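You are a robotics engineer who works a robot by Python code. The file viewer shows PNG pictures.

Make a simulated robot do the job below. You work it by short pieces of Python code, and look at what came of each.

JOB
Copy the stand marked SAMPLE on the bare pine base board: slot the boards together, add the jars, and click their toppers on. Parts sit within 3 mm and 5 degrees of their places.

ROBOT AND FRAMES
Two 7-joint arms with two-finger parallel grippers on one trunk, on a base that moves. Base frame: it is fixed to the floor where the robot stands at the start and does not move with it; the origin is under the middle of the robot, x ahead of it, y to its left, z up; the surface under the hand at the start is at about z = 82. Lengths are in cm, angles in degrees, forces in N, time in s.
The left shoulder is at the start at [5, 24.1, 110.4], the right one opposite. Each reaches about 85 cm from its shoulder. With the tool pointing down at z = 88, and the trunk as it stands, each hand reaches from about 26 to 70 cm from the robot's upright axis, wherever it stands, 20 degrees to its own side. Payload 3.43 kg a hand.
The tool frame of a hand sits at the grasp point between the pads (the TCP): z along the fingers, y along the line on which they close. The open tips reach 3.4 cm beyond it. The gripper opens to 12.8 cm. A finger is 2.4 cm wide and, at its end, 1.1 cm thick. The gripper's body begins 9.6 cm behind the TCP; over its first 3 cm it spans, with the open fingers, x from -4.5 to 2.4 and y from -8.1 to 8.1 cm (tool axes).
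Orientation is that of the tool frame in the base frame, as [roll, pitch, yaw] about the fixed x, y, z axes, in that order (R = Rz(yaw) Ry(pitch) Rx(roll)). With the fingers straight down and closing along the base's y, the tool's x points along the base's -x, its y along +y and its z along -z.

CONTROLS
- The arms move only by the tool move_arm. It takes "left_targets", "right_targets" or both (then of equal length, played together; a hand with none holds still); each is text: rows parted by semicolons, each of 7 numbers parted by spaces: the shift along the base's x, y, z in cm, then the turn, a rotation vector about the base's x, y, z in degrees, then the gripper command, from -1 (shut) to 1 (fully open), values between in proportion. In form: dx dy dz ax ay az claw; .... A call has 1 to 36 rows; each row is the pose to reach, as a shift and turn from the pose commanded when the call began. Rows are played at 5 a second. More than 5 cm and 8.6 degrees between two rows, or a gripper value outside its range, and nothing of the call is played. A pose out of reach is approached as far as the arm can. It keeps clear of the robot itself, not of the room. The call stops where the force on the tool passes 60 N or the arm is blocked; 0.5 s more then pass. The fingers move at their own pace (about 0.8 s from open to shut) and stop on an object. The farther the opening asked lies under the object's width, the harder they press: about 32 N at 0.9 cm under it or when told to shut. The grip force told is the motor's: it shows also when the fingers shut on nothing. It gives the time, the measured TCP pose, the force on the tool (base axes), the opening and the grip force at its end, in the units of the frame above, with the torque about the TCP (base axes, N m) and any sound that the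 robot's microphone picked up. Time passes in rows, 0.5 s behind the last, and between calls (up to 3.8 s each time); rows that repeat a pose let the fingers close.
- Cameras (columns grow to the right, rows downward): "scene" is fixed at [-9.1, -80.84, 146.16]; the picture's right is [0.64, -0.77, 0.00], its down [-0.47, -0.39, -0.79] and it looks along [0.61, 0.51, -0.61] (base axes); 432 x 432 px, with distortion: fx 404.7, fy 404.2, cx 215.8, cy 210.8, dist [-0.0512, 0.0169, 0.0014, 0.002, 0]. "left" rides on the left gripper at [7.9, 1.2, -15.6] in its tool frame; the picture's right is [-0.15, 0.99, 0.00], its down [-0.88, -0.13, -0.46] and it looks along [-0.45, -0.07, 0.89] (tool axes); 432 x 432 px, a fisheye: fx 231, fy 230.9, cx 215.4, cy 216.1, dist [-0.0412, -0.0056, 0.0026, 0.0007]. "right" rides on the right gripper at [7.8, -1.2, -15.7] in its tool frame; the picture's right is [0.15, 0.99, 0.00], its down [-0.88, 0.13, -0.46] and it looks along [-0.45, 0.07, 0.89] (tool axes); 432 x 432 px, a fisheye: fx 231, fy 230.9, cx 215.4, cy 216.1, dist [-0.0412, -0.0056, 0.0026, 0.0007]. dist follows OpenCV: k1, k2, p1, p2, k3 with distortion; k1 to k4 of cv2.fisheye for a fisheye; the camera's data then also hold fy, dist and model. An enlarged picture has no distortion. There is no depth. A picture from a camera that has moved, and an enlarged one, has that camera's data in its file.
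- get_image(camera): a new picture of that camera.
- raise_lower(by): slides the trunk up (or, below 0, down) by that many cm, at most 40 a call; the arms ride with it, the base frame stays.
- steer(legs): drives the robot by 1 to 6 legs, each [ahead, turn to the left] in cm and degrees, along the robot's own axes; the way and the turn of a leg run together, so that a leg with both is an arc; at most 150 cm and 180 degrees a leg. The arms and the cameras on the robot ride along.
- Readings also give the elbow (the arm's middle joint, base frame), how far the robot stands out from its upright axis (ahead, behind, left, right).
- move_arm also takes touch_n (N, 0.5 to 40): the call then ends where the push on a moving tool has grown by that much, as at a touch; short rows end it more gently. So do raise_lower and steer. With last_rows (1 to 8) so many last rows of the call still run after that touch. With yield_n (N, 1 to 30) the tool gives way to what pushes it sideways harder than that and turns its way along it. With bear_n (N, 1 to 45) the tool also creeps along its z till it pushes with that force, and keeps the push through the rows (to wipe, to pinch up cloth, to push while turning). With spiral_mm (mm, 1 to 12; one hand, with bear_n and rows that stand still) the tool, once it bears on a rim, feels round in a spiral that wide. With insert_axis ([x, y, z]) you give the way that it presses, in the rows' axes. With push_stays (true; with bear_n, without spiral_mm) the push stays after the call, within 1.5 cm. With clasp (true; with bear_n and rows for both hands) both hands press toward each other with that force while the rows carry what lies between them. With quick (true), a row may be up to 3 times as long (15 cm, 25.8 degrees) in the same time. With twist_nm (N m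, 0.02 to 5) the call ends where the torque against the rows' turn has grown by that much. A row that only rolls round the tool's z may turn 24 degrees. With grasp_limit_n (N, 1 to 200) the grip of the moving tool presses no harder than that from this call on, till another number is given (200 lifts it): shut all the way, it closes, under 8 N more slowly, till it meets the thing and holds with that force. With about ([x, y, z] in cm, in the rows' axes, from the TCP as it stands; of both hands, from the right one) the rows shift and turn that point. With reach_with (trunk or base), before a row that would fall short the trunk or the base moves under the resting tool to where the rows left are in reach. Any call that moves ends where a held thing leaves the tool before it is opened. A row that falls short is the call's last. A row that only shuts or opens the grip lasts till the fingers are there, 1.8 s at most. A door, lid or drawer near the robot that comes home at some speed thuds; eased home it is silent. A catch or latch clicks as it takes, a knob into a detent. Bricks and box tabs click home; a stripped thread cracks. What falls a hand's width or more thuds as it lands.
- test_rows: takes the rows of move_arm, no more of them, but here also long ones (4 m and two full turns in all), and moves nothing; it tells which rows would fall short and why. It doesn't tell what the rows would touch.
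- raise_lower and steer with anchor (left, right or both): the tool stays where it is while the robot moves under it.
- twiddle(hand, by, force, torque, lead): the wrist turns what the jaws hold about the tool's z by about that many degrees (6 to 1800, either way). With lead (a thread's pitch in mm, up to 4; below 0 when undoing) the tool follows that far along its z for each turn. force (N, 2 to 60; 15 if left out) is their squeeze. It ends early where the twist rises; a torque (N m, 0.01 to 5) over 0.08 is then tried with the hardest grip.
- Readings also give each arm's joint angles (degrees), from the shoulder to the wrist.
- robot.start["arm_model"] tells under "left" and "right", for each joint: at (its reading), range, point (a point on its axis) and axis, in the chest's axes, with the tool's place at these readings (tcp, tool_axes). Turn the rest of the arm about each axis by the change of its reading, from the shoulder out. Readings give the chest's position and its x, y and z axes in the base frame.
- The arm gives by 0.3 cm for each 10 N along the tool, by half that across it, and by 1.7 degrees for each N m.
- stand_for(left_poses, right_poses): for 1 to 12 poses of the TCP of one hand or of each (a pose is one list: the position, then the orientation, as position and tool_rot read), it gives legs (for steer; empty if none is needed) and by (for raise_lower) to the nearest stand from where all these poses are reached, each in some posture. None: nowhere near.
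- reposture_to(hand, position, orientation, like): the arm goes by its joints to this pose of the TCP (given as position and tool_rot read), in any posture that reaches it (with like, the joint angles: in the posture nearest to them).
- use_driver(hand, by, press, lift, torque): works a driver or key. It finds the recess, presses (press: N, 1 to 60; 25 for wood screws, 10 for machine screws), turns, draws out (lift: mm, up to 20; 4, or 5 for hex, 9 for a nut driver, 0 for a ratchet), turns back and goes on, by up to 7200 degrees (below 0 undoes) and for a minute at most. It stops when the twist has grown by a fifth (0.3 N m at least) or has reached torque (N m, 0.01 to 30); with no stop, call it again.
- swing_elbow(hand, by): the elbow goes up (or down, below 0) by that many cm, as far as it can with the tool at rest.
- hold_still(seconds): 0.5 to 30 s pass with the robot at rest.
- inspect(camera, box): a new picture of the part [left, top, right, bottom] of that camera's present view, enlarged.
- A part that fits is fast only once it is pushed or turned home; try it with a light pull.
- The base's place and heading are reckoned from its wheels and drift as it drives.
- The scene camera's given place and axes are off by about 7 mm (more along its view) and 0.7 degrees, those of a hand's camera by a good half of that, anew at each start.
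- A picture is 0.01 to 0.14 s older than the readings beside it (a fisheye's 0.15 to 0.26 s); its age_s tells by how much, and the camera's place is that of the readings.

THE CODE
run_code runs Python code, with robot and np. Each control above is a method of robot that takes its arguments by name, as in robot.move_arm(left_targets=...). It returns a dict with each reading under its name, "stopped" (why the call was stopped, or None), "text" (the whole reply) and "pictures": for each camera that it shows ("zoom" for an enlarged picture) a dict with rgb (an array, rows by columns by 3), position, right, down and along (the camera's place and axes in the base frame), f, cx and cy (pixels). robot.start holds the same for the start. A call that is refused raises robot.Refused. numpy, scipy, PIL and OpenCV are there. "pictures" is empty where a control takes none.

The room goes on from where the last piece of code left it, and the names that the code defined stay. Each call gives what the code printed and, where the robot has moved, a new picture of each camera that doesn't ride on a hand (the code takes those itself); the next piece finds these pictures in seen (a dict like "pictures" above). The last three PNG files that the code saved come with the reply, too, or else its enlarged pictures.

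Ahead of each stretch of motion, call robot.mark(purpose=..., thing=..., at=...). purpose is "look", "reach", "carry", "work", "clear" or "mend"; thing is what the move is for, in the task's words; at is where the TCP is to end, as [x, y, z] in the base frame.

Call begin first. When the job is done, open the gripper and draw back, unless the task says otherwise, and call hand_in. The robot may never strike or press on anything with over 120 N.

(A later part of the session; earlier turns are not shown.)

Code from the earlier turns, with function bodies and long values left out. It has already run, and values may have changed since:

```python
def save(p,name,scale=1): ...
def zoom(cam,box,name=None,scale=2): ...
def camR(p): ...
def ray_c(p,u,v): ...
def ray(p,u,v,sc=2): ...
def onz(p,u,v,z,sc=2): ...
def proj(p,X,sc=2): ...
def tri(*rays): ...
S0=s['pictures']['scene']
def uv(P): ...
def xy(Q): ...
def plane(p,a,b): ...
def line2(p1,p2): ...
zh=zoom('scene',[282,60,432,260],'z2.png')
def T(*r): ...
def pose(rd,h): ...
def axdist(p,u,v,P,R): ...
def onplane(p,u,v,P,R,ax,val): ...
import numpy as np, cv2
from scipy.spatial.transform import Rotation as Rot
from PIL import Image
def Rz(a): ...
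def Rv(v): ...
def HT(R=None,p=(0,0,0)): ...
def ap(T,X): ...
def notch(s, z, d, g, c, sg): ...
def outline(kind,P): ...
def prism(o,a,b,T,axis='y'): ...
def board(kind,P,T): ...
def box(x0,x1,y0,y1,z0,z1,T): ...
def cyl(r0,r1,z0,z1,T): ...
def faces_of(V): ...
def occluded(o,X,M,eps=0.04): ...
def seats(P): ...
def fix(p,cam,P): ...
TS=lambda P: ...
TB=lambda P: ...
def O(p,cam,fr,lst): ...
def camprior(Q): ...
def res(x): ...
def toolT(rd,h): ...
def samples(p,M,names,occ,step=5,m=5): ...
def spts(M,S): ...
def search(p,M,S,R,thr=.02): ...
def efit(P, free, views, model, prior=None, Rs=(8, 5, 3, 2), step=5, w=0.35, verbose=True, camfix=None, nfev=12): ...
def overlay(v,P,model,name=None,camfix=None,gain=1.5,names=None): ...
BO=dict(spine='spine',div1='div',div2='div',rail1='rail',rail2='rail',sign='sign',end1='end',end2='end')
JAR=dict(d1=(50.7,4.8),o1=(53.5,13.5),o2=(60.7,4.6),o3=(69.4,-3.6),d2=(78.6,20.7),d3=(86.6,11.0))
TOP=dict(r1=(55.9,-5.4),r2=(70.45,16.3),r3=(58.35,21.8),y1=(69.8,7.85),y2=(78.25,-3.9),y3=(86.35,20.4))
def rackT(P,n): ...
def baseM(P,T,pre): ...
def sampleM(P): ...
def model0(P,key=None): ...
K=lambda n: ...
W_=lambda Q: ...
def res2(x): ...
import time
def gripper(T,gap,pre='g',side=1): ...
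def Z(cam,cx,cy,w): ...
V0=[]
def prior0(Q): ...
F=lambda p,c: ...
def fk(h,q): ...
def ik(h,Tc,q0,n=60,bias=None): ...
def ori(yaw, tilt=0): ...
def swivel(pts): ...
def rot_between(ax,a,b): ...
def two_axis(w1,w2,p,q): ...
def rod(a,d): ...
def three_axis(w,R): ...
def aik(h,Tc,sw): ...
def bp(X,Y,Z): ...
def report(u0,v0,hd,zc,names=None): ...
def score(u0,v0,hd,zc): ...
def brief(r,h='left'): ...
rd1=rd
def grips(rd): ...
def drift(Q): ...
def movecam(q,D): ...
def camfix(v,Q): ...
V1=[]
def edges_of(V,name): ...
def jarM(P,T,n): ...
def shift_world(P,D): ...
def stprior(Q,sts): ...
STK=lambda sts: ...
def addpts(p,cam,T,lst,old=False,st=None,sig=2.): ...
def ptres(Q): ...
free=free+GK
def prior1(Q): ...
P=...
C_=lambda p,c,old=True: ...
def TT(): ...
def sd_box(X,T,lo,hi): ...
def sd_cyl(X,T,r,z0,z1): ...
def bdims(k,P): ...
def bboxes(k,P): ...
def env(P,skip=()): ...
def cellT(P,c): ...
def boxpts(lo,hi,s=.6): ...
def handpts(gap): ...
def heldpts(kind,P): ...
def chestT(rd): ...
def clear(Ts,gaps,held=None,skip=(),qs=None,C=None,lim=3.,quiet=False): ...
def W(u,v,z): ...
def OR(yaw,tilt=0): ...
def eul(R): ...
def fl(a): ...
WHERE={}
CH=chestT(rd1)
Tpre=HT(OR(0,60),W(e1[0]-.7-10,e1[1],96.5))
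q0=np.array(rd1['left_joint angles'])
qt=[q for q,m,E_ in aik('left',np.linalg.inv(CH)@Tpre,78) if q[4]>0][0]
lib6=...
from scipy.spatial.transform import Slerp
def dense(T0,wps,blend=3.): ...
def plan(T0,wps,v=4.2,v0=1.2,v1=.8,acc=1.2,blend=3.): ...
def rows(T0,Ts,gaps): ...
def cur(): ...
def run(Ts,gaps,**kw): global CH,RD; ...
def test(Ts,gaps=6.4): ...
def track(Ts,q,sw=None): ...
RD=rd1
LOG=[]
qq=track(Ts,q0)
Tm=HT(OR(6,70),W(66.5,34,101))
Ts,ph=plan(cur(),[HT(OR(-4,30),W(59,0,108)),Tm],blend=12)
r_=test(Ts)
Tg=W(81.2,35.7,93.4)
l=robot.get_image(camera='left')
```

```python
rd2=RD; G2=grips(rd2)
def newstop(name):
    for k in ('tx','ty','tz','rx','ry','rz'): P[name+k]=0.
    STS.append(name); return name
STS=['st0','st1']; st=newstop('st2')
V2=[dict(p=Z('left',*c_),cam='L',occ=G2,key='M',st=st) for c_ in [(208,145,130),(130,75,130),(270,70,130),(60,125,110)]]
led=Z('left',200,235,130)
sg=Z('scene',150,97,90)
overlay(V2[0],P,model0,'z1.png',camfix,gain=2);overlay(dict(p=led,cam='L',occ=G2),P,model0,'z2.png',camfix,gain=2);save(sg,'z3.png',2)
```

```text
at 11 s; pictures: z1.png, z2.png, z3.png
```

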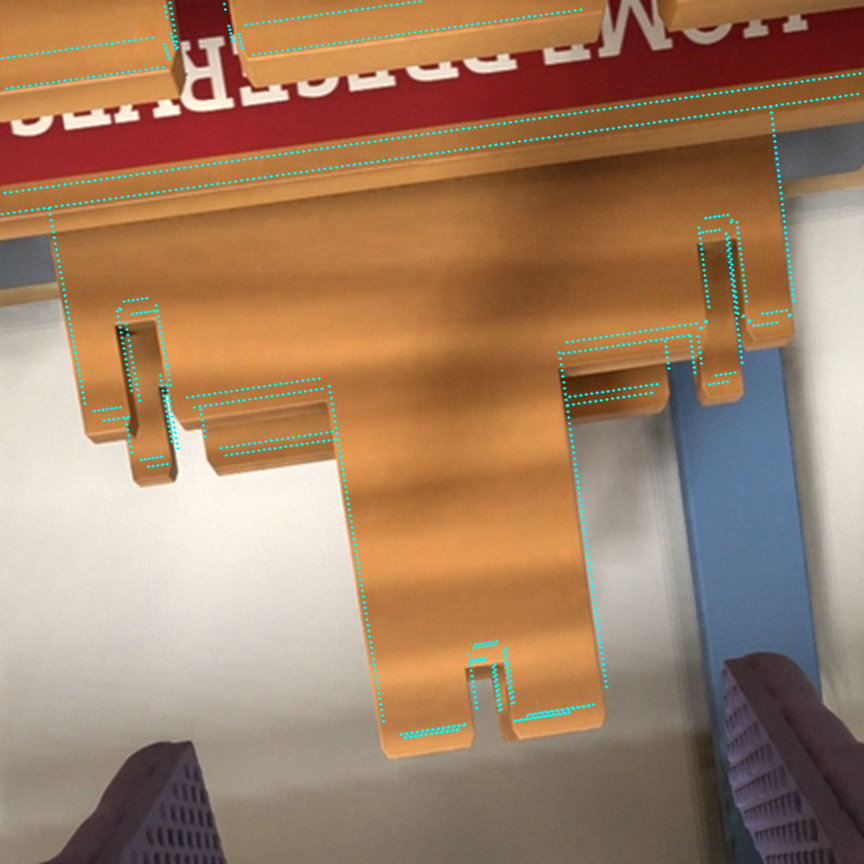

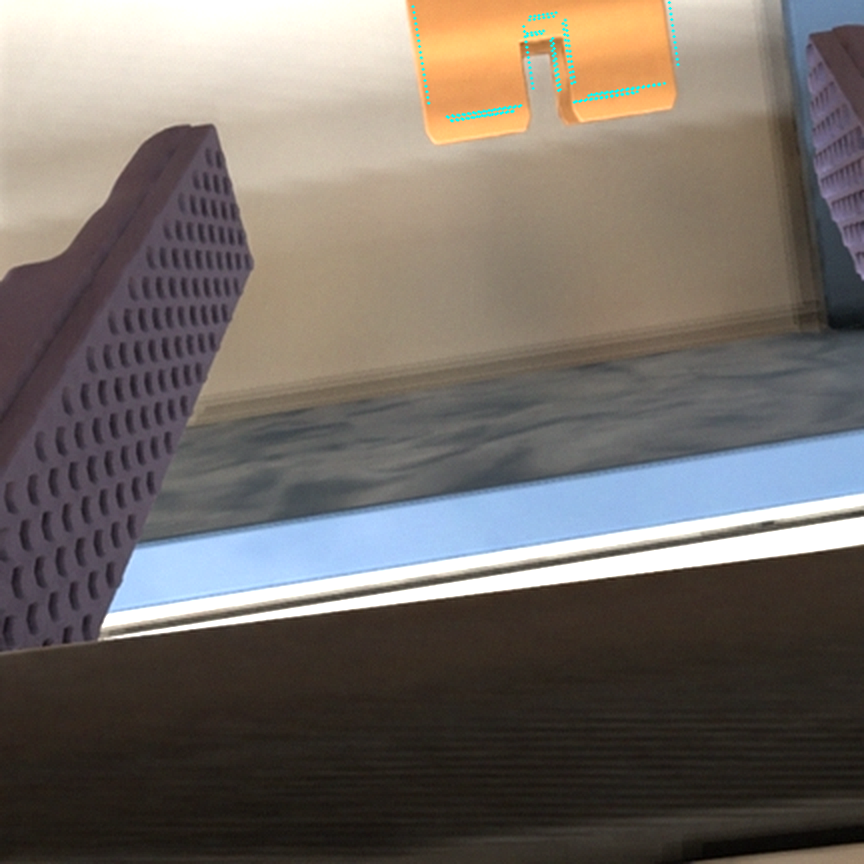

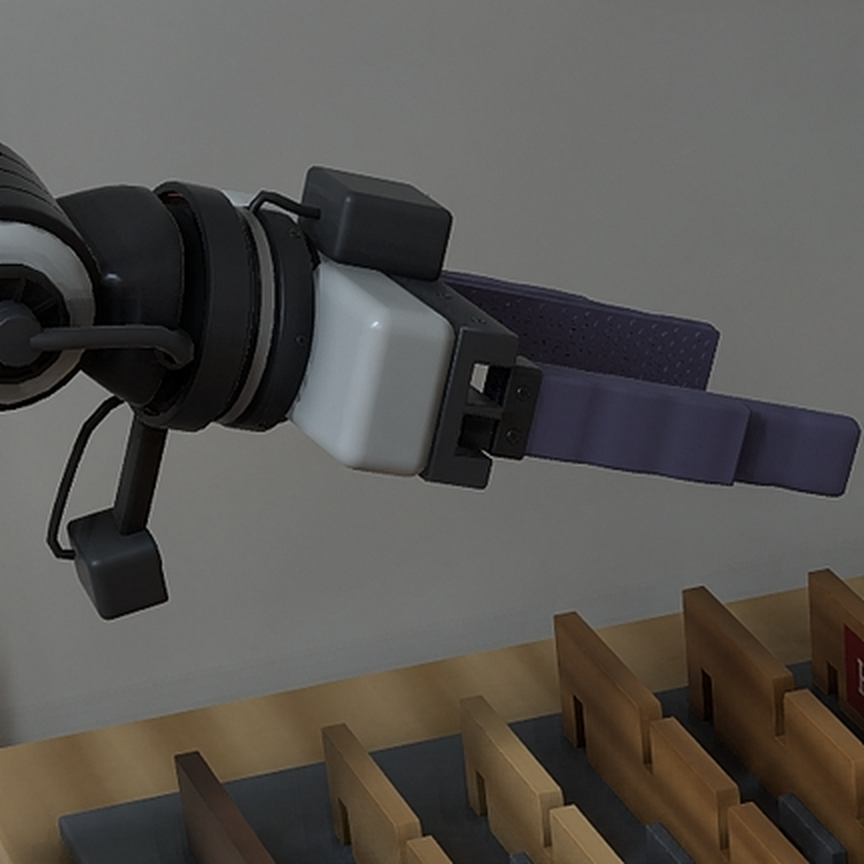

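```python
TL2=toolT(rd2,'left')
addpts(sg,'S',TL2,[('-xb,-yb,zt',(464,327)),('-xb,-yb,zb',(519,338)),('xb,-yb,zt',(427,478)),('xb,-yb,zb',(484,489))],sig=2.5)
print(np.array(ptres(P))[-9:-1]*2.5)
P['st2ty']=-.55
P=efit(P,STK(['st2']),V2,model0,lambda Q:[a/10 for a in stprior(Q,['st2'])],Rs=(12,7,4,3),step=8,nfev=4,camfix=camfix)
overlay(V2[0],P,model0,'z1.png',camfix,gain=2);overlay(V2[1],P,model0,'z2.png',camfix,gain=2);
```

```text
[ 5.93 -7.12  8.12 -7.92  8.7  -6.18  8.24 -8.66]
views: [(451, 0.82), (659, 0.34), (445, 0.5), (642, 0.33)]
st2tx=-0.040(0.02) st2ty=-0.393(0.02) st2tz=-0.121(0.01) st2rx=0.153(0.04) st2ry=-0.062(0.03) st2rz=-0.265(0.03)
at 11 s; pictures: z1.png, z2.png
```

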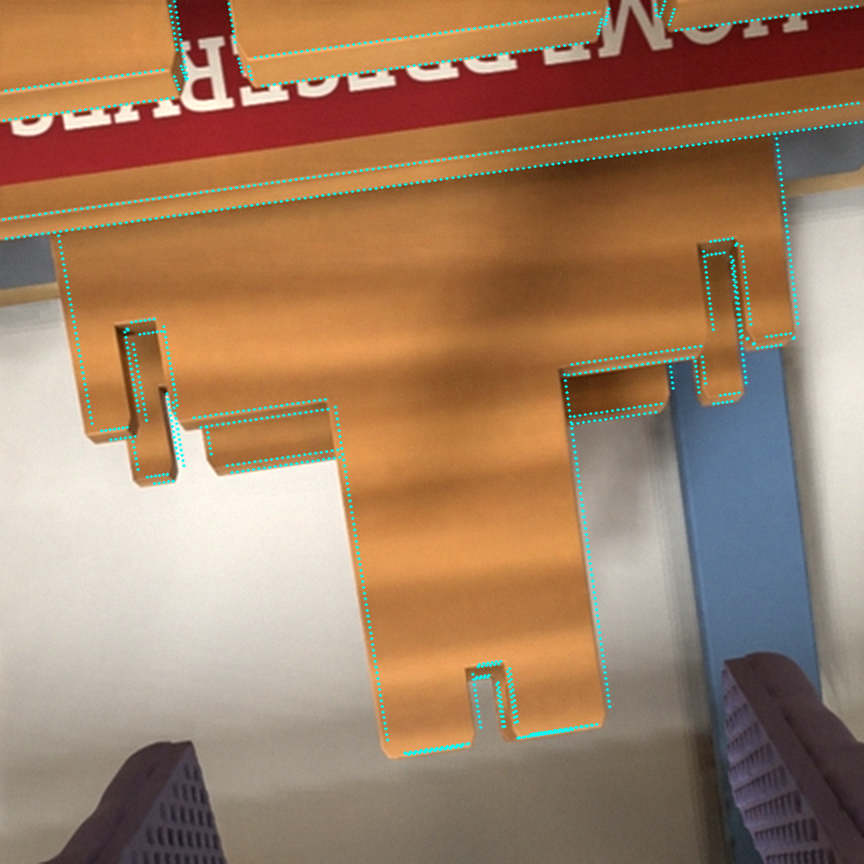

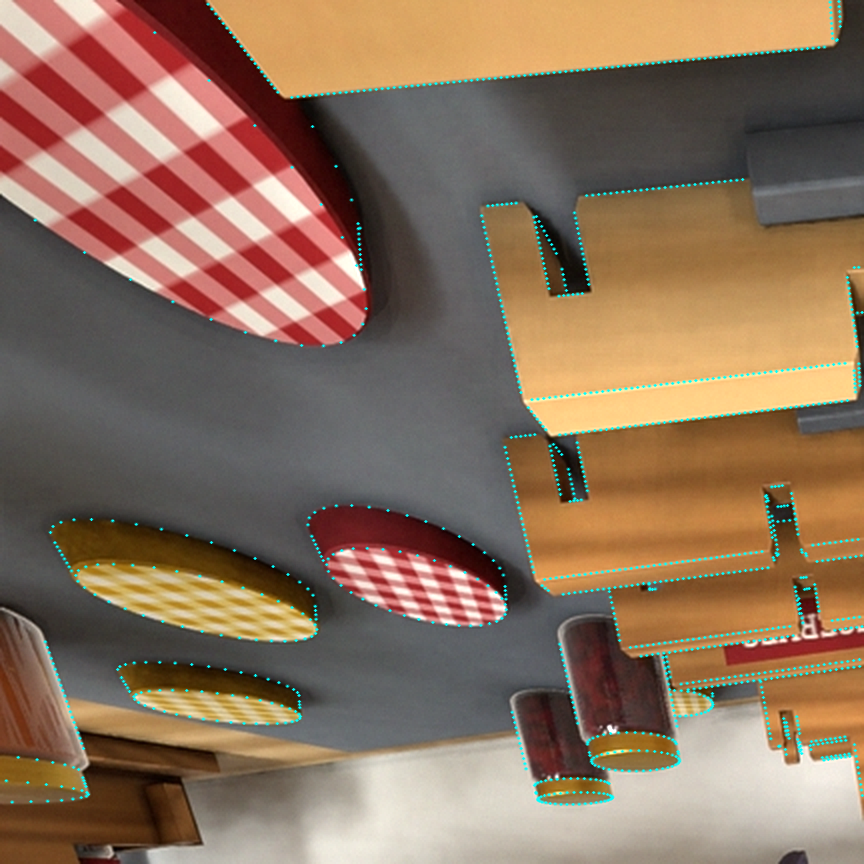

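```python
free=[k for k in free if not k.startswith('st')]+STK(STS)
PRI=lambda Q:prior1(Q)+stprior(Q,STS)+ptres(Q)
t0=time.time(); P=efit(P,free,V0+V1+V2,model0,PRI,Rs=(6,4,2.5),step=12,nfev=4,camfix=camfix); print(time.time()-t0)
print(np.array(ptres(P)))
TH=np.radians(P['rail2a']-90); print(np.degrees(TH))
for n in list(BO)+list(JAR)+list(TOP): print(n,uv([P[n+'x'],P[n+'y'],0])[0,:2],end='; ')
print('base',uv([P['bxx'],P['byy'],P['z0']]))
X,d=line2(plane(C_(zh,'S'),(0,95),(864,648)),plane(C_(led,'L',False),(137,544),(864,430))); print('ledge low edge',uv(X),uv(d))
overlay(V2[0],P,model0,'z1.png',camfix,gain=2);
```

```text
views: [(421, 0.27), (318, 0.32), (387, 0.26), (300, 0.31), (378, 0.27), (111, 0.16), (137, 0.4), (132, 0.17), (110, 0.1), (367, 0.28), (409, 0.2), (230, 0.19), (219, 0.19), (336, 0.26), (124, 0.2), (57, 0.21), (114, 0.34), (93, 0.17), (286, 0.37), (508, 0.32), (116, 0.23), (86, 0.22), (160, 0.26), (18, 0.39), (84, 0.19), (90, 0.18), (75, 0.2), (99, 0.22), (89, 0.27), (279, 0.15), (528, 0.2), (445, 0.15), (274, 0.13), (551, 0.18), (71, 1.91), (398, 0.23), (467, 0.23), (361, 0.28), (310, 0.45), (545, 0.3), (294, 0.34), (536, 0.29)]
sx=58.811(0.05) sy=-65.226(0.04) sa=-23.218(0.06) bxx=39.137(0.04) byy=-53.175(0.04) ba=-20.240(0.06) z0=83.660(0.05) zm=82.959(0.05) Dx=0.423(0.06) Dy=0.132(0.05) Da=0.683(0.07) rJ=2.810(0.01) t=0.882(0.01) g=0.984(0.02) c=0.142(0.02) c2=0.176(0.05) gB=0.951(0.02) bx=9.506(0.01) by=14.004(0.01) hb=1.747(0.02) yE=10.954(0.01) wE=8.980(0.02) hE=5.998(0.02) wU=2.921(0.01) hU=14.999(0.03) xR=7.304(0.01) lR=13.003(0.02) hR=4.770(0.02) zR=1.258(0.02) yD=3.655(0.01) lD=9.007(0.02) hD=4.162(0.02) zD=1.878(0.03) lG=12.997(0.02) hG=4.479(0.02) zG=11.563(0.02) xs=2.990(0.03) dE=2.471(0.05) wT=2.825(0.25) hT=1.503(0.03) dU=1.974(0.07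) dGb=1.494(0.14) dRb=2.294(0.06) dRt=2.154(0.06) dDb=2.005(0.05) dDt=2.004(0.06) dSb=1.771(0.12) lS=10.009(0.08) hS=3.755(0.05) zS=2.280(0.06) hJ=7.885(0.02) rL=2.552(0.01) hL=1.095(0.02) rT0=2.986(0.01) rT1=2.781(0.01) hTo=1.409(0.01) zTo=6.940(0.02) jX=3.653(0.01) jY=7.303(0.01) Stx=0.731(0.09) Sty=0.041(0.07) Stz=-0.006(0.09) Srx=0.173(0.03) Sry=-0.319(0.05) Srz=0.143(0.04) Ltx=0.520(0.02) Lty=0.657(0.03) Ltz=-0.158(0.05) Lrx=0.163(0.05) Lry=-0.112(0.05) Lrz=0.452(0.04) Rtx=-0.204(0.07) Rty=0.215(0.11) Rtz=-0.544(0.06) Rrx=-0.114(0.13) Rry=-0.375(0.06) Rrz=0.113(0.07) spinex=60.875(0.07) spiney=12.336(0.08) spinea=66.796(0.12) div1x=65.563(0.06) div1y=10.333(0.04) div1a=66.748(0.12) div2x=70.267(0.06) div2y=8.349(0.04) div2a=66.783(0.10) rail1x=74.962(0.06) rail1y=6.334(0.04) rail1a=66.782(0.09) rail2x=79.650(0.06) rail2y=4.325(0.04) rail2a=66.752(0.08) signx=84.332(0.07) signy=2.315(0.06) signa=66.763(0.11) end1x=89.029(0.06) end1y=0.310(0.05) end1a=66.786(0.13) end2x=93.700(0.08) end2y=-1.707(0.05) end2a=66.768(0.21) d1x=48.317(0.04) d1y=-17.259(0.03) o1x=54.292(0.05) o1y=-10.364(0.04) o2x=57.052(0.04) o2y=-21.565(0.03) o3x=61.396(0.04) o3y=-32.584(0.03) d2x=79.367(0.06) d2y=-14.287(0.05) d3x=82.727(0.07) d3y=-26.214(0.05) r1x=48.692(0.04) r1y=-28.622(0.03) r2x=70.582(0.05) r2y=-14.645(0.04) r3x=62.592(0.05) r3y=-3.771(0.04) y1x=66.566(0.05) y1y=-22.305(0.04) y2x=69.416(0.05) y2y=-36.175(0.04) y3x=86.695(0.07) y3y=-17.252(0.05) xb=2.290(0.02) yb=6.360(0.02) zb=-9.657(0.05) zt=-11.513(0.05) xp=1.144(0.03) zp=3.318(0.07) st0tx=-0.004(0.04) st0ty=0.017(0.03) st0tz=-0.034(0.04) st0rx=-0.056(0.05) st0ry=-0.090(0.05) st0rz=0.020(0.05) st1tx=0.019(0.04) st1ty=-0.026(0.03) st1tz=-0.016(0.03) st1rx=0.046(0.05) st1ry=0.038(0.04) st1rz=0.020(0.04) st2tx=-0.053(0.03) st2ty=-0.097(0.03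) st2tz=0.027(0.03) st2rx=0.070(0.05) st2ry=-0.019(0.05) st2rz=-0.062(0.04)
65.25683808326721
[-0.08 -0.3   0.01  0.33  0.07 -1.12 -0.51 -0.95 -1.56  0.22  0.45 -1.15  0.59 -0.57  0.6  -1.11  0.17 -0.75 -0.78  3.04  0.07  0.52  0.05  1.29  0.49  0.3
 -0.01  0.16 -0.04 -0.37 -1.01  0.35  0.53  0.96  1.86  0.02  1.35 -0.65 -0.19  0.48  0.2   1.34  0.11  0.27  0.86 -0.1   1.06  1.44  0.75  0.4  -0.82]
-23.247673356450978
spine [51.06 35.36]; div1 [56.16 35.37]; div2 [61.27 35.41]; rail1 [66.38 35.41]; rail2 [71.48 35.41]; sign [76.57 35.41]; end1 [81.68 35.43]; end2 [86.77 35.42]; d1 [51.21  3.21]; o1 [53.97 11.91]; o2 [60.93  2.71]; o3 [69.27 -5.7 ]; d2 [78.56 18.2 ]; d3 [86.36  8.57]; r1 [56.04 -7.08]; r2 [70.63 14.4 ]; r3 [59.   21.24]; y1 [69.97  5.78]; y2 [78.06 -5.84]; y3 [86.47 18.37]; base [[ 56.95 -33.41  83.66]]
ledge low edge [[ 79.93  33.7  107.57]] [[-0.  1.  0.]]
at 11 s; pictures: z1.png
```

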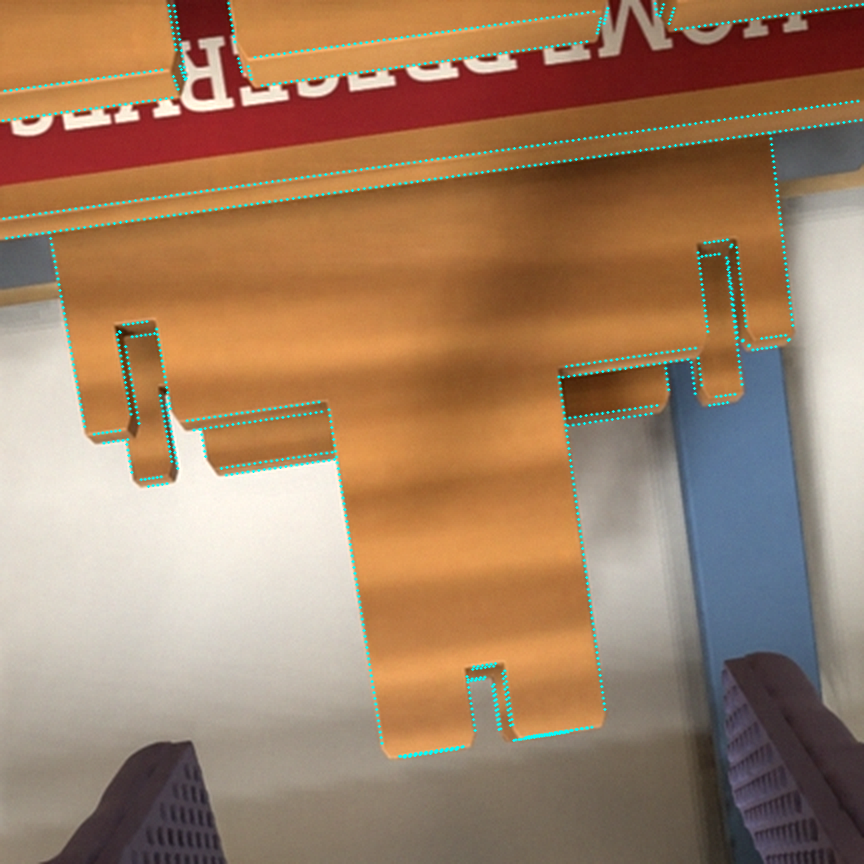

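```python
LEDGE=79.8
q0=np.array(RD['left_joint angles'])
for (u_,z_,tilt) in [(70,96,60),(68,96,62),(68,96,66),(70,95,66)]:
  for sw in (70,85,100):
    Tp=HT(OR(0,tilt),W(u_,35.4,z_))
    c=[q for q,m,E_ in aik('left',np.linalg.inv(CH)@Tp,sw) if q[4]>0 and q[5]<0]
    if not c: continue
    q=c[0]; qs=[q0+(q-q0)*f for f in np.linspace(0,1,15)]; T2=[CH@fk('left',a)[0] for a in qs]
    X=uv(np.array([T_[:3,3] for T_ in T2]))
    print((u_,z_,tilt,sw),q.round(),'len',np.linalg.norm(np.diff(X,axis=0),axis=1).sum().round(1),X.min(0),X.max(0),clear(T2,8.6,qs=qs,C=CH,lim=10,quiet=True)[:3])
```

```text
(70, 96, 60, 70) [ 70. 132. -91. 104. 102. -12.  -4.] len 35.6 [66.28 24.33 95.99] [ 71.62  35.8  109.51] [(3.86, 'fingers', 'ledge', 11), (3.96, 'fingers', 'sheets', 11), (5.51, 'fingers', 'rail2', 14)]
(70, 96, 60, 85) [ 88. 132. -94. 104.  90. -24.   1.] len 38.6 [66.28 25.47 95.99] [ 71.72  37.27 111.73] [(4.04, 'fingers', 'ledge', 12), (4.17, 'fingers', 'sheets', 11), (5.51, 'fingers', 'rail2', 14)]
(70, 96, 60, 100) [105. 133. -97. 104.  82. -36.  -1.] len 43.7 [66.28 26.58 95.99] [ 71.41  39.57 114.22] [(4.54, 'fingers', 'ledge', 12), (4.76, 'fingers', 'sheets', 11), (5.51, 'fingers', 'rail2', 14)]
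(68, 96, 62, 70) [ 72. 136. -94. 108. 106.  -9.  -9.] len 35.3 [66.28 23.67 95.99] [ 69.93  35.61 108.9 ] [(5.61, 'fingers', 'rail2', 14), (5.64, 'fingers', 'ledge', 11), (5.75, 'fingers', 'sheets', 11)]
(68, 96, 62, 85) [ 89. 137. -96. 108.  91. -21.  -2.] len 37.4 [66.28 25.14 95.99] [ 70.03  36.94 111.03] [(5.61, 'fingers', 'rail2', 14), (5.8, 'fingers', 'ledge', 11), (5.92, 'fingers', 'sheets', 11)]
(68, 96, 62, 100) [105. 138. -98. 108.  83. -33.  -4.] len 42.6 [66.28 26.39 95.99] [ 69.66  39.26 113.66] [(5.61, 'fingers', 'rail2', 14), (6.41, 'fingers', 'ledge', 11), (6.52, 'fingers', 'sheets', 11)]
(68, 96, 66, 70) [ 74. 136. -97. 108. 115.  -4. -20.] len 36.6 [66.28 22.54 95.99] [ 69.68  35.39 108.72] [(5.77, 'fingers', 'rail2', 14), (6.08, 'fingers', 'ledge', 11), (6.21, 'fingers', 'sheets', 11)]
(68, 96, 66, 85) [ 90. 138. -99. 108.  91. -16.  -4.] len 36.0 [66.28 24.61 95.99] [ 69.71  36.18 110.03] [(5.77, 'fingers', 'rail2', 14), (6.27, 'fingers', 'ledge', 11), (6.38, 'fingers', 'sheets', 11)]
(68, 96, 66, 100) [ 106.  140. -100.  108.   84.  -28.   -6.] len 40.4 [66.28 25.96 95.99] [ 69.38  38.41 112.66] [(5.77, 'fingers', 'rail2', 14), (6.7, 'fingers', 'ledge', 9), (6.8, 'fingers', 'rail1', 14)]
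(70, 95, 66, 70) [ 75. 132. -98. 105. 100.  -3.  -5.] len 35.0 [66.28 22.77 94.99] [ 71.24  35.39 107.54] [(4.4, 'fingers', 'ledge', 11), (4.71, 'fingers', 'sheets', 11), (4.8, 'fingers', 'rail2', 14)]
(70, 95, 66, 85) [  92.  134. -101.  105.   87.  -15.   -1.] len 35.9 [66.28 24.57 94.98] [ 71.35  36.   109.46] [(4.62, 'fingers', 'ledge', 11), (4.72, 'fingers', 'sheets', 11), (4.8, 'fingers', 'rail2', 14)]
(70, 95, 66, 100) [ 108.  136. -103.  105.   81.  -27.   -4.] len 40.2 [66.28 25.86 94.98] [ 71.05  38.14 112.04] [(4.8, 'fingers', 'rail2', 14), (5.12, 'fingers', 'ledge', 12), (5.24, 'fingers', 'sheets', 11)]
at 11 s; pictures: none, as the robot has not moved
```

```python
Tp=HT(OR(0,62),W(68,35.4,96))
q=[q for q,m,E_ in aik('left',np.linalg.inv(CH)@Tp,82) if q[4]>0 and q[5]<0][0]
RD=robot.reposture_to(hand='left',position=fl(Tp[:3,3]),orientation=fl(eul(Tp[:3,:3])),like=fl(q)); CH=chestT(RD); brief(RD)
print(q.round(),swivel(fk('left',RD['left_joint angles'])[1]))
rd3=RD; G3=grips(rd3); st=newstop('st3')
V3=[dict(p=Z('left',*c_),cam='L',occ=G3,key='M',st=st) for c_ in [(215,165,130),(130,95,130),(270,90,130)]]
overlay(V3[0],P,model0,'z1.png',camfix,gain=2);
```

```text
t 16.2 stopped None | pos [76.45, 5.75, 95.97] uv [67.97 35.46 95.97] rot [179.9, 61.9, 156.7] F [0.5, -0.3, 0.4] M [0.01, 0.03, 0.0] gap 8.57 grip 0.0
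   q [83.4, 136.4, -94.6, 108.1, 93.3, -18.0, -1.9] elbow [ 17.95  33.09 112.55] chest [2.59, -18.43, 110.15]
[ 85. 136. -96. 108.  93. -19.  -2.] 80.63730730030291
at 16 s; pictures: scene, z1.png
```

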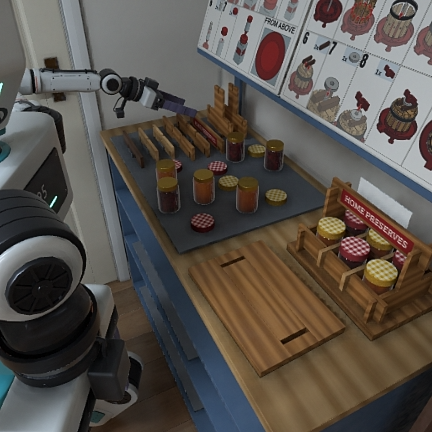

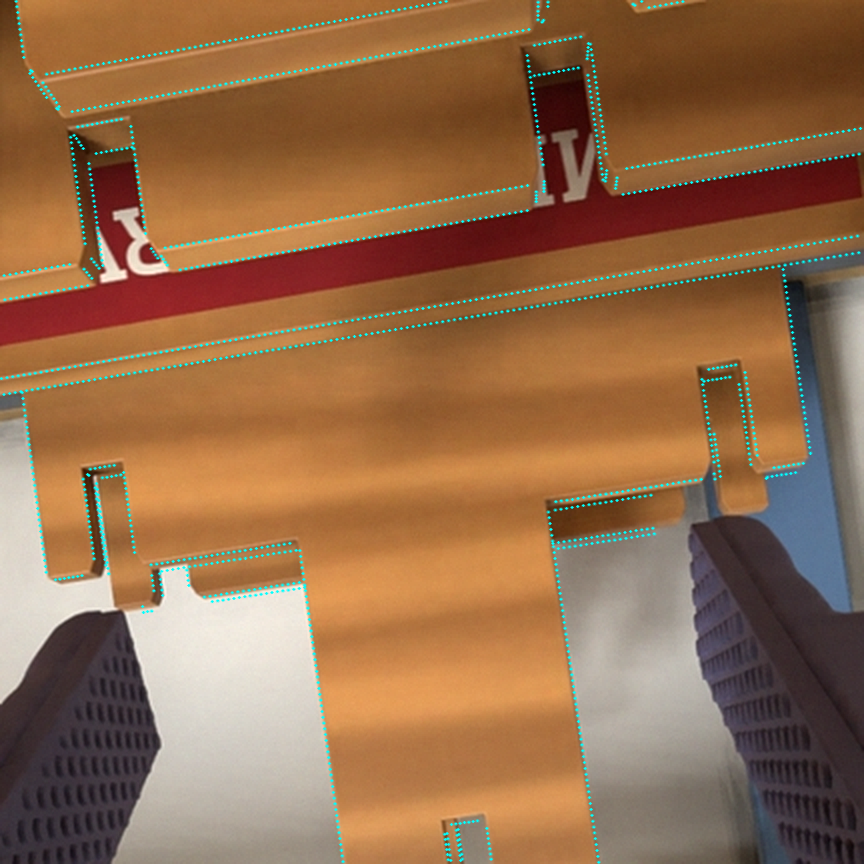

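```python
def endgrasp(n,tilt=60,back=.7,h=9.3):
    Tb=rackT(P,n); return HT(ori(P[n+'a']-90,tilt),ap(Tb,[0,back,h])),Tb
def up(T_,dz,dx=0,dy=0): return HT(None,(dx,dy,dz))@T_
def shiftuv(T_,du,dv,dz): return HT(None,W(du,dv,dz))@T_
Tg,Tb=endgrasp('end1'); H=np.linalg.inv(Tg)@Tb; Hi=np.linalg.inv(H)
def bpose(u,v,z,yaw): return HT(Rz(np.degrees(TH)+90+yaw),W(u,v,z))
zb0=P['zm']+P['hT']
Tseat=TB(P)@seats(P)['endR'][1]
A,_=plan(cur(),[shiftuv(Tg,-4,0,.6),Tg],v=3,v1=.6)
clear(A,8.6,lim=4)
way=[up(Tb,2.0),bpose(78.5,35.4,zb0+6.3,0),bpose(69,32,zb0+10.5,-8),bpose(63,2,zb0+11.5,-52),up(Tseat,9,*(Rz(P['ba'])@[0,7,0])[:2]),up(Tseat,P['hT']+1.0)]
B,ph=plan(Tg,[w@Hi for w in way],blend=[1,3,6,12,5],v0=.8)
print(len(A),len(B))
qq=track(A+B,RD['left_joint angles'])
clear(B[2:],5.8,held=('end',H),skip=['end1'],qs=qq[len(A)+2:],C=CH,lim=5)
print(np.array([q if q is not None else np.zeros(7) for q in qq]).round()[::3])
test((A+B)[1::2]+[Tseat@Hi]);
```

```text
clearance: [(0.71, 'fingers', 'end1', 4), (2.24, 'fingers', 'end2', 5), (3.65, 'fingers', 'post', 5)]
6 26
clearance: [(1.0, 'held', 'base', 23), (1.67, 'held', 'ledge', 0), (1.79, 'held', 'sign', 0), (2.75, 'held', 'table', 23), (3.04, 'held', 'sample', 17), (3.25, 'held', 'o2', 10), (3.64, 'held', 'o3', 12), (3.88, 'held', 'rail2', 1), (3.92, 'held', 'sheets', 0), (4.93, 'held', 'h_sign', 0)]
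[[ 84. 133. -95. 105.  92. -18.  -0.]
 [ 84. 117. -95.  91.  90. -20.   3.]
 [ 81. 112. -91.  84.  94. -21.   1.]
 [ 85. 125. -83.  98.  96. -33.  -3.]
 [ 94. 135. -79. 113. 105. -45. -14.]
 [ 95. 132. -78. 123. 114. -47. -20.]
 [ 96. 121. -79. 130. 114. -46. -18.]
 [108. 103. -92. 134. 102. -44.  -4.]
 [ 87.  80. -76. 131.  89. -39.   8.]
 [ 88.  56. -80. 118.  85. -38.   9.]
 [ 82.  40. -84. 106.  75. -33.  11.]]
every row is in reach
at 16 s; pictures: scene
```

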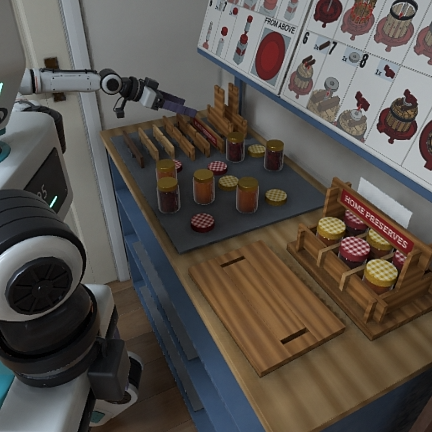

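```python
robot.mark(purpose='reach',thing='first end board',at=fl(Tg[:3,3]))
run(A+[Tg,Tg],[8.6,8.4,8.2,8.0,7.6,7.2]+[7.2,0])
def shot(name,cam,cx,cy,w,gain=1.6):
    p=Z(cam,cx,cy,w); Image.fromarray(np.clip(np.array(Image.fromarray(p['rgb']).resize((864,864),Image.LANCZOS))*gain,0,255).astype(np.uint8)).save(name); return p
shot('z1.png','left',215,170,220,2); shot('z2.png','scene',222,115,80);
```

```text
t 19.2 stopped None | pos [88.44, 0.45, 93.72] uv [81.08 35.32 93.72] rot [179.8, 60.3, 156.5] F [0.1, -0.4, -0.2] M [-0.01, 0.02, 0.01] gap 5.8 grip 32.2
   q [81.4, 111.4, -94.0, 84.4, 92.9, -18.1, 1.5] elbow [ 31.19  33.68 111.37] chest [2.59, -18.43, 110.15]
    ["left joints allow a turn about the tool's z of: [170.0, -220.0]"]
   off aim (tool axes):  [-0.02 -0.1   0.11] [ 0.05 -0.3   0.14]
at 19 s; pictures: scene, z1.png, z2.png
```

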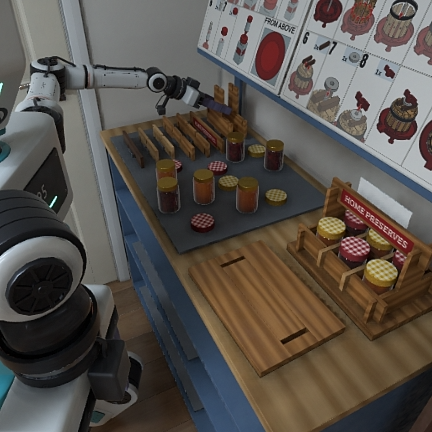

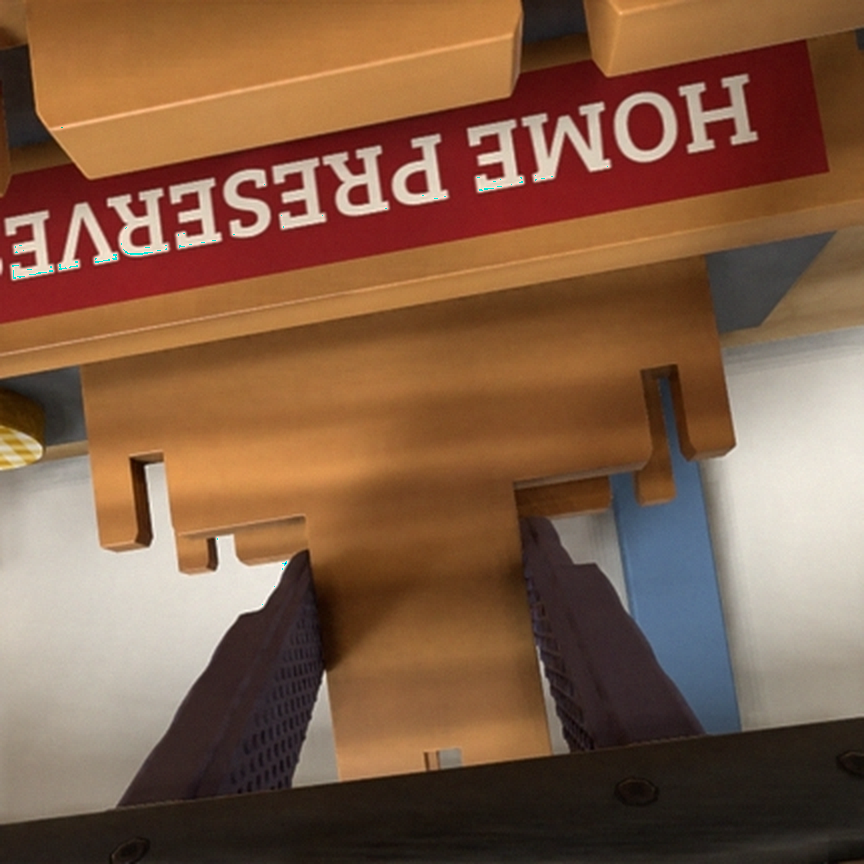

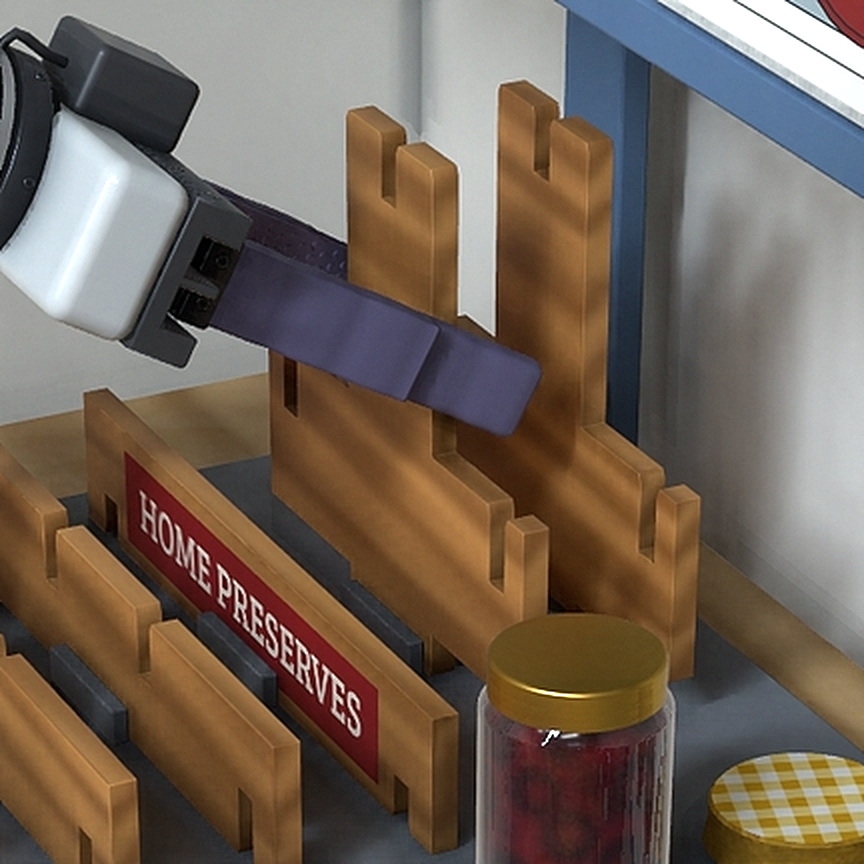

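```python
H=np.linalg.inv(cur())@Tb; Hi=np.linalg.inv(H)
way=[up(Tb,2.2),bpose(79.2,35.4,zb0+5.3,0),bpose(75,35,zb0+8.3,0),bpose(68,29,zb0+11,-12),bpose(62.5,0,zb0+11.5,-54),up(Tseat,9,*(Rz(P['ba'])@[0,7,0])[:2]),up(Tseat,P['hT']+3.0),up(Tseat,P['hT']+.9)]
B,ph=plan(cur(),[w@Hi for w in way],blend=[1,2,3,6,12,4,1],v0=.7,v1=.5,acc=.9)
print(len(B)); clear(B[1:],5.8,held=('end',H),skip=['end1'],lim=4)
robot.mark(purpose='carry',thing='first end board',at=fl((Tseat@Hi)[:3,3]))
run(B,0)
shot('z1.png','left',215,140,220,1.5); shot('z2.png','scene',295,305,110);
```

```text
27
clearance: [(0.9, 'held', 'base', 25), (1.75, 'held', 'h_end1', 0), (1.83, 'held', 'sign', 1), (2.2, 'held', 'ledge', 1), (2.26, 'fingers', 'end2', 0), (2.65, 'held', 'table', 25), (2.95, 'held', 'mat', 0), (3.06, 'held', 'sample', 18), (3.38, 'held', 'o2', 11), (3.47, 'held', 'h_sign', 0)]
t 25.0 stopped None | pos [35.42, -62.86, 95.34] uv [ 57.36 -43.78  95.34] rot [-179.7, 60.0, 69.8] F [-0.6, -0.2, 0.1] M [0.01, 0.0, 0.02] gap 5.8 grip 32.2
   q [80.7, 38.3, -84.0, 103.9, 73.6, -32.5, 11.1] elbow [ 56.15   6.85 106.35] chest [2.65, -18.31, 110.28]
    ["left joints allow a turn about the tool's z of: [360.0, -210.0]"]
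   off aim (tool axes):  [-0.02 -0.03  0.  ] [ 0.22  0.3  -0.16]
at 25 s; pictures: scene, z1.png, z2.png
```

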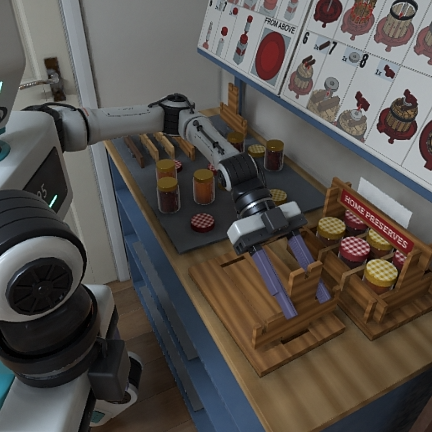

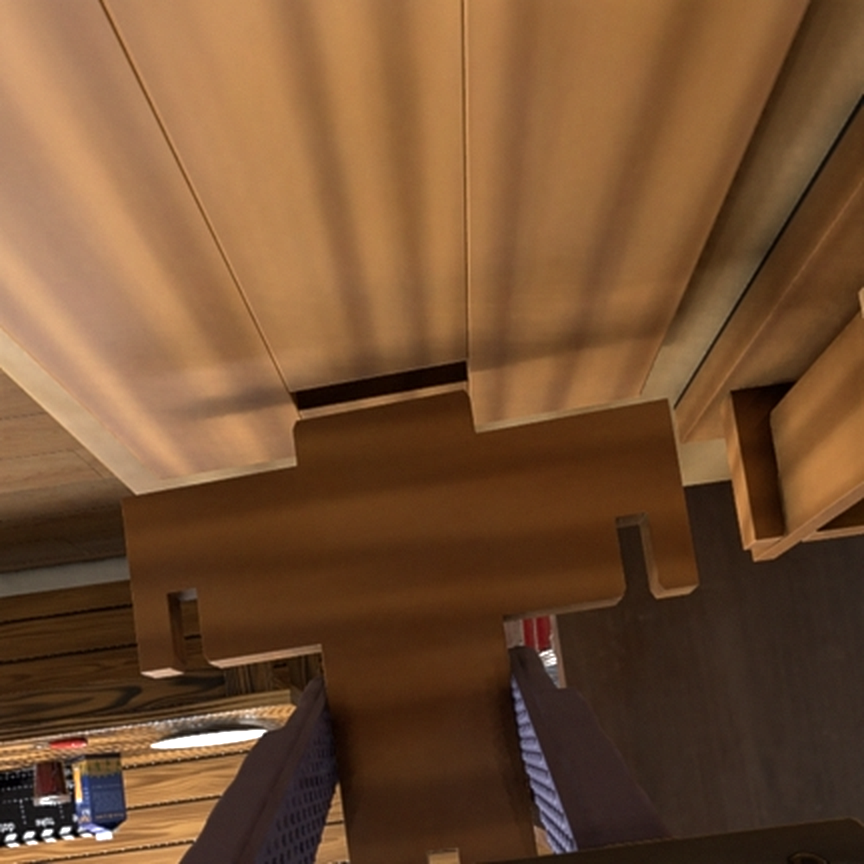

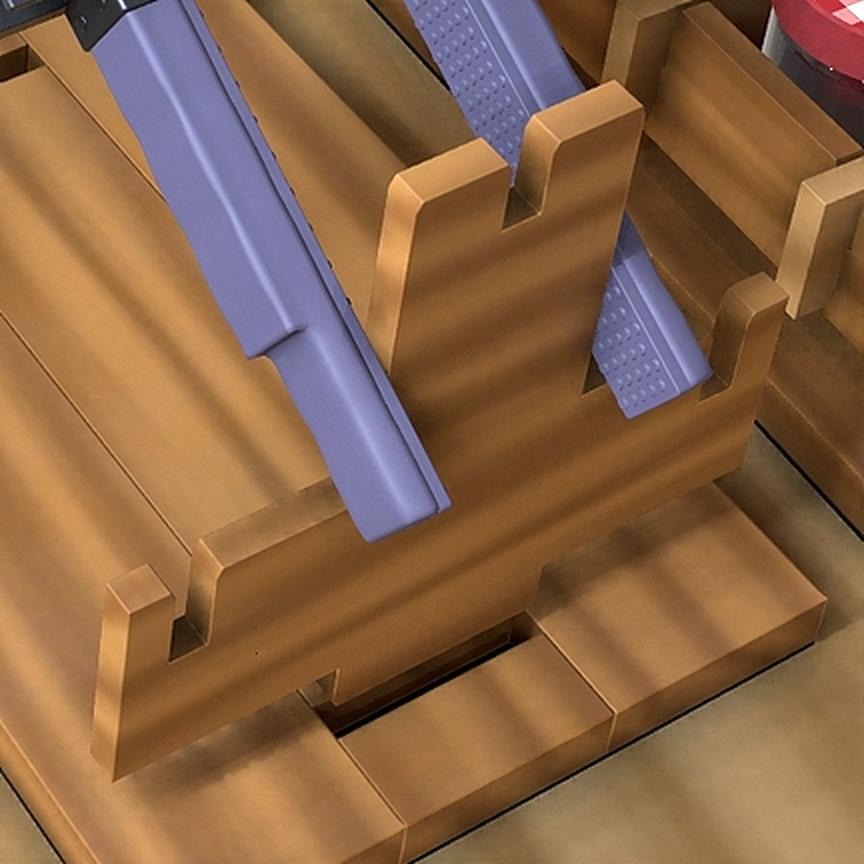

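```python
lib7=r'''
HK=['h'+k for k in ('x','y','z','a','b','c')]
def offT(Q,pre): return HT(Rv([Q.get(pre+'a',0),Q.get(pre+'b',0),Q.get(pre+'c',0)]),(Q.get(pre+'x',0),Q.get(pre+'y',0),Q.get(pre+'z',0)))
def seatT(Q,s): 
    # offsets are in the stand's axes, about the seat's origin
    if isinstance(s,str): return seats(Q)[s][1]
    return HT(None,(s[0]*Q['jX'],s[1]*Q['jY'],Q['zTo'] if len(s)>2 else 0))
def withoff(Q,s,pre):
    S_=seatT(Q,s); O_=offT(Q,pre); return TB(Q)@HT(None,S_[:3,3])@O_@HT(S_[:3,:3])
def partM(Q,n,T_,pre):
    if n in BO: return {pre+n:board(BO[n],Q,T_)}
    if n in JAR: return jarM(Q,T_,pre+n)
    return {'c_top'+pre+n:cyl(Q['rT0'],Q['rT1'],0,Q['hTo'],T_)}
def skey(n): return WHERE[n] if n not in TOP else (*WHERE[n],1)
HELD=None; USE_SAMPLE=True
def modelB(Q,key=None):
    M=baseM(Q,TB(Q),'b_')
    if USE_SAMPLE: M.update(sampleM(Q))
    for n in WHERE: M.update(partM(Q,n,withoff(Q,skey(n),'o_'+n),'p_'))
    if HELD: M.update(partM(Q,HELD[0],withoff(Q,HELD[1],'h'),'H_'))
    return M
def modelM(Q,key=None):
    M=model0(Q,'M'); gone=list(WHERE)+([HELD[0]] if HELD else [])
    return {k:v for k,v in M.items() if not any(k in('k_'+n,'c_lid'+n,'c_jar'+n,'c_top'+n) for n in gone)}
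def setheld(n,s,Tw):
    global HELD
    HELD=(n,s); S_=seatT(P,s); O_=np.linalg.inv(TB(P)@HT(None,S_[:3,3]))@Tw@HT(S_[:3,:3].T)
    P.update(zip(HK,np.r_[O_[:3,3],np.degrees(Rot.from_matrix(O_[:3,:3]).as_rotvec())])); print('predicted held offset',np.array([P[k] for k in HK]))
def armocc(rd):
    G=grips(rd); G={k:v for k,v in G.items() if k.startswith('gl')}; T_=toolT(rd,'left'); p=ap(chestT(rd),fk('left',rd['left_joint angles'])[1])
    for nm,a,b,r in (('fore',p[3],p[5],5.5),('upper',p[1],p[3],6.5)):
        z=(b-a)/np.linalg.norm(b-a); x=np.cross(z,[0,.01,1]); x/=np.linalg.norm(x); G[nm]=cyl(r,r,-4,np.linalg.norm(b-a)+4,HT(np.c_[x,np.cross(z,x),z],a))
    G['back']=box(-4.8,-2,-2.6,2.6,-14.6,-9.2,T_)
    G2=dict(G); G2['cam']=box(3,11,-.6,3.2,-19,-15,T_)
    return G,G2
def raw_scene(): return seen['scene']
def aim(cam,X,w,full=None):
    full=full or robot.get_image(camera=cam)['pictures'][cam]
    q=proj(camfix(dict(p=full,cam='S' if cam=='scene' else 'L'),P),X,1)[0]; return Z(cam,q[0],q[1],w)
def views(Lpts=(),Spts=(),key=None):
    GL,GS=armocc(RD); st=newstop('st%d'%len(STS)); V=[]
    if len(Lpts):
        f=robot.get_image(camera='left')['pictures']['left']
        V+=[dict(p=aim('left',X,w,f),cam='L',occ=GL,st=st,key=key) for X,w in Lpts]
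    V+=[dict(p=aim('scene',X,w,S0),cam='S',occ=GS,key=key) for X,w in Spts]
    return V,st
def Bp(*X): return ap(TB(P),X)
def measure(V,st,extra=(),Rs=(8,5,3,2),stw=.4,basefree=True,heldfree=None,model=None,step=6):
    global P
    P0=dict(P); hk=(HK if heldfree is None else heldfree) if HELD else []
    fr=hk+(STK([st]) if any(v.get('st') for v in V) else [])+(['bxx','byy','ba'] if basefree else [])+list(extra)
    for k in fr: P.setdefault(k,0.); P0.setdefault(k,0.)
    pri=lambda Q:[a*stw for a in stprior(Q,[st])]+[(Q[k]-P0[k])/(.3 if k[1] in 'xyz' else 1.5) for k in hk]+[(Q[k]-P0[k])/.3 for k in ('bxx','byy','ba')]+[(Q[k]-P0[k])/.3 for k in extra]
    P=efit(P,fr,V,model or modelB,pri,Rs=Rs,step=step,nfev=4,camfix=camfix)
def show(V,idx,model=None,gain=1.4):
    for i,k in enumerate(idx): overlay(V[k],P,model or modelB,'z%d.png'%(i+1),camfix,gain=gain)
'''
open('lib7.py','w').write(lib7); exec(lib7)
setheld('end1','endR',cur()@H)
V4,st=views([(Bp(0,-11,1),80),(Bp(-7,-11,5),100),(Bp(7,-11,5),100),(Bp(0,-11,9),130),(Bp(9,-2,0),130),(Bp(-9,-2,0),130)],[(Bp(0,-11,0),72),(Bp(-7,-11,3),72),(Bp(6,-11,4),72),(Bp(0,-11,15),72),(Bp(-5,11,0),72)])
measure(V4,st,extra=['wT','xs','gB'])
show(V4,[0,6,7])
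```

```text
predicted held offset [-0.07  0.03  2.42  0.3   0.25 -0.11]
views: [(224, 0.4), (264, 0.76), (402, 0.48), (116, 0.77), (774, 0.5), (7, 0.22), (360, 0.26), (400, 0.27), (463, 0.33), (462, 0.41), (232, 0.19)]
hx=-0.189(0.01) hy=0.125(0.01) hz=2.534(0.01) ha=0.479(0.06) hb=0.014(0.01) hc=0.040(0.08) st4tx=-0.175(0.04) st4ty=0.083(0.03) st4tz=-0.371(0.02) st4rx=-0.123(0.08) st4ry=0.127(0.08) st4rz=0.165(0.05) bxx=39.134(0.01) byy=-53.185(0.01) ba=-20.226(0.03) wT=2.860(0.02) xs=2.998(0.02) gB=0.925(0.02)
at 25 s; pictures: z1.png, z2.png, z3.png
```

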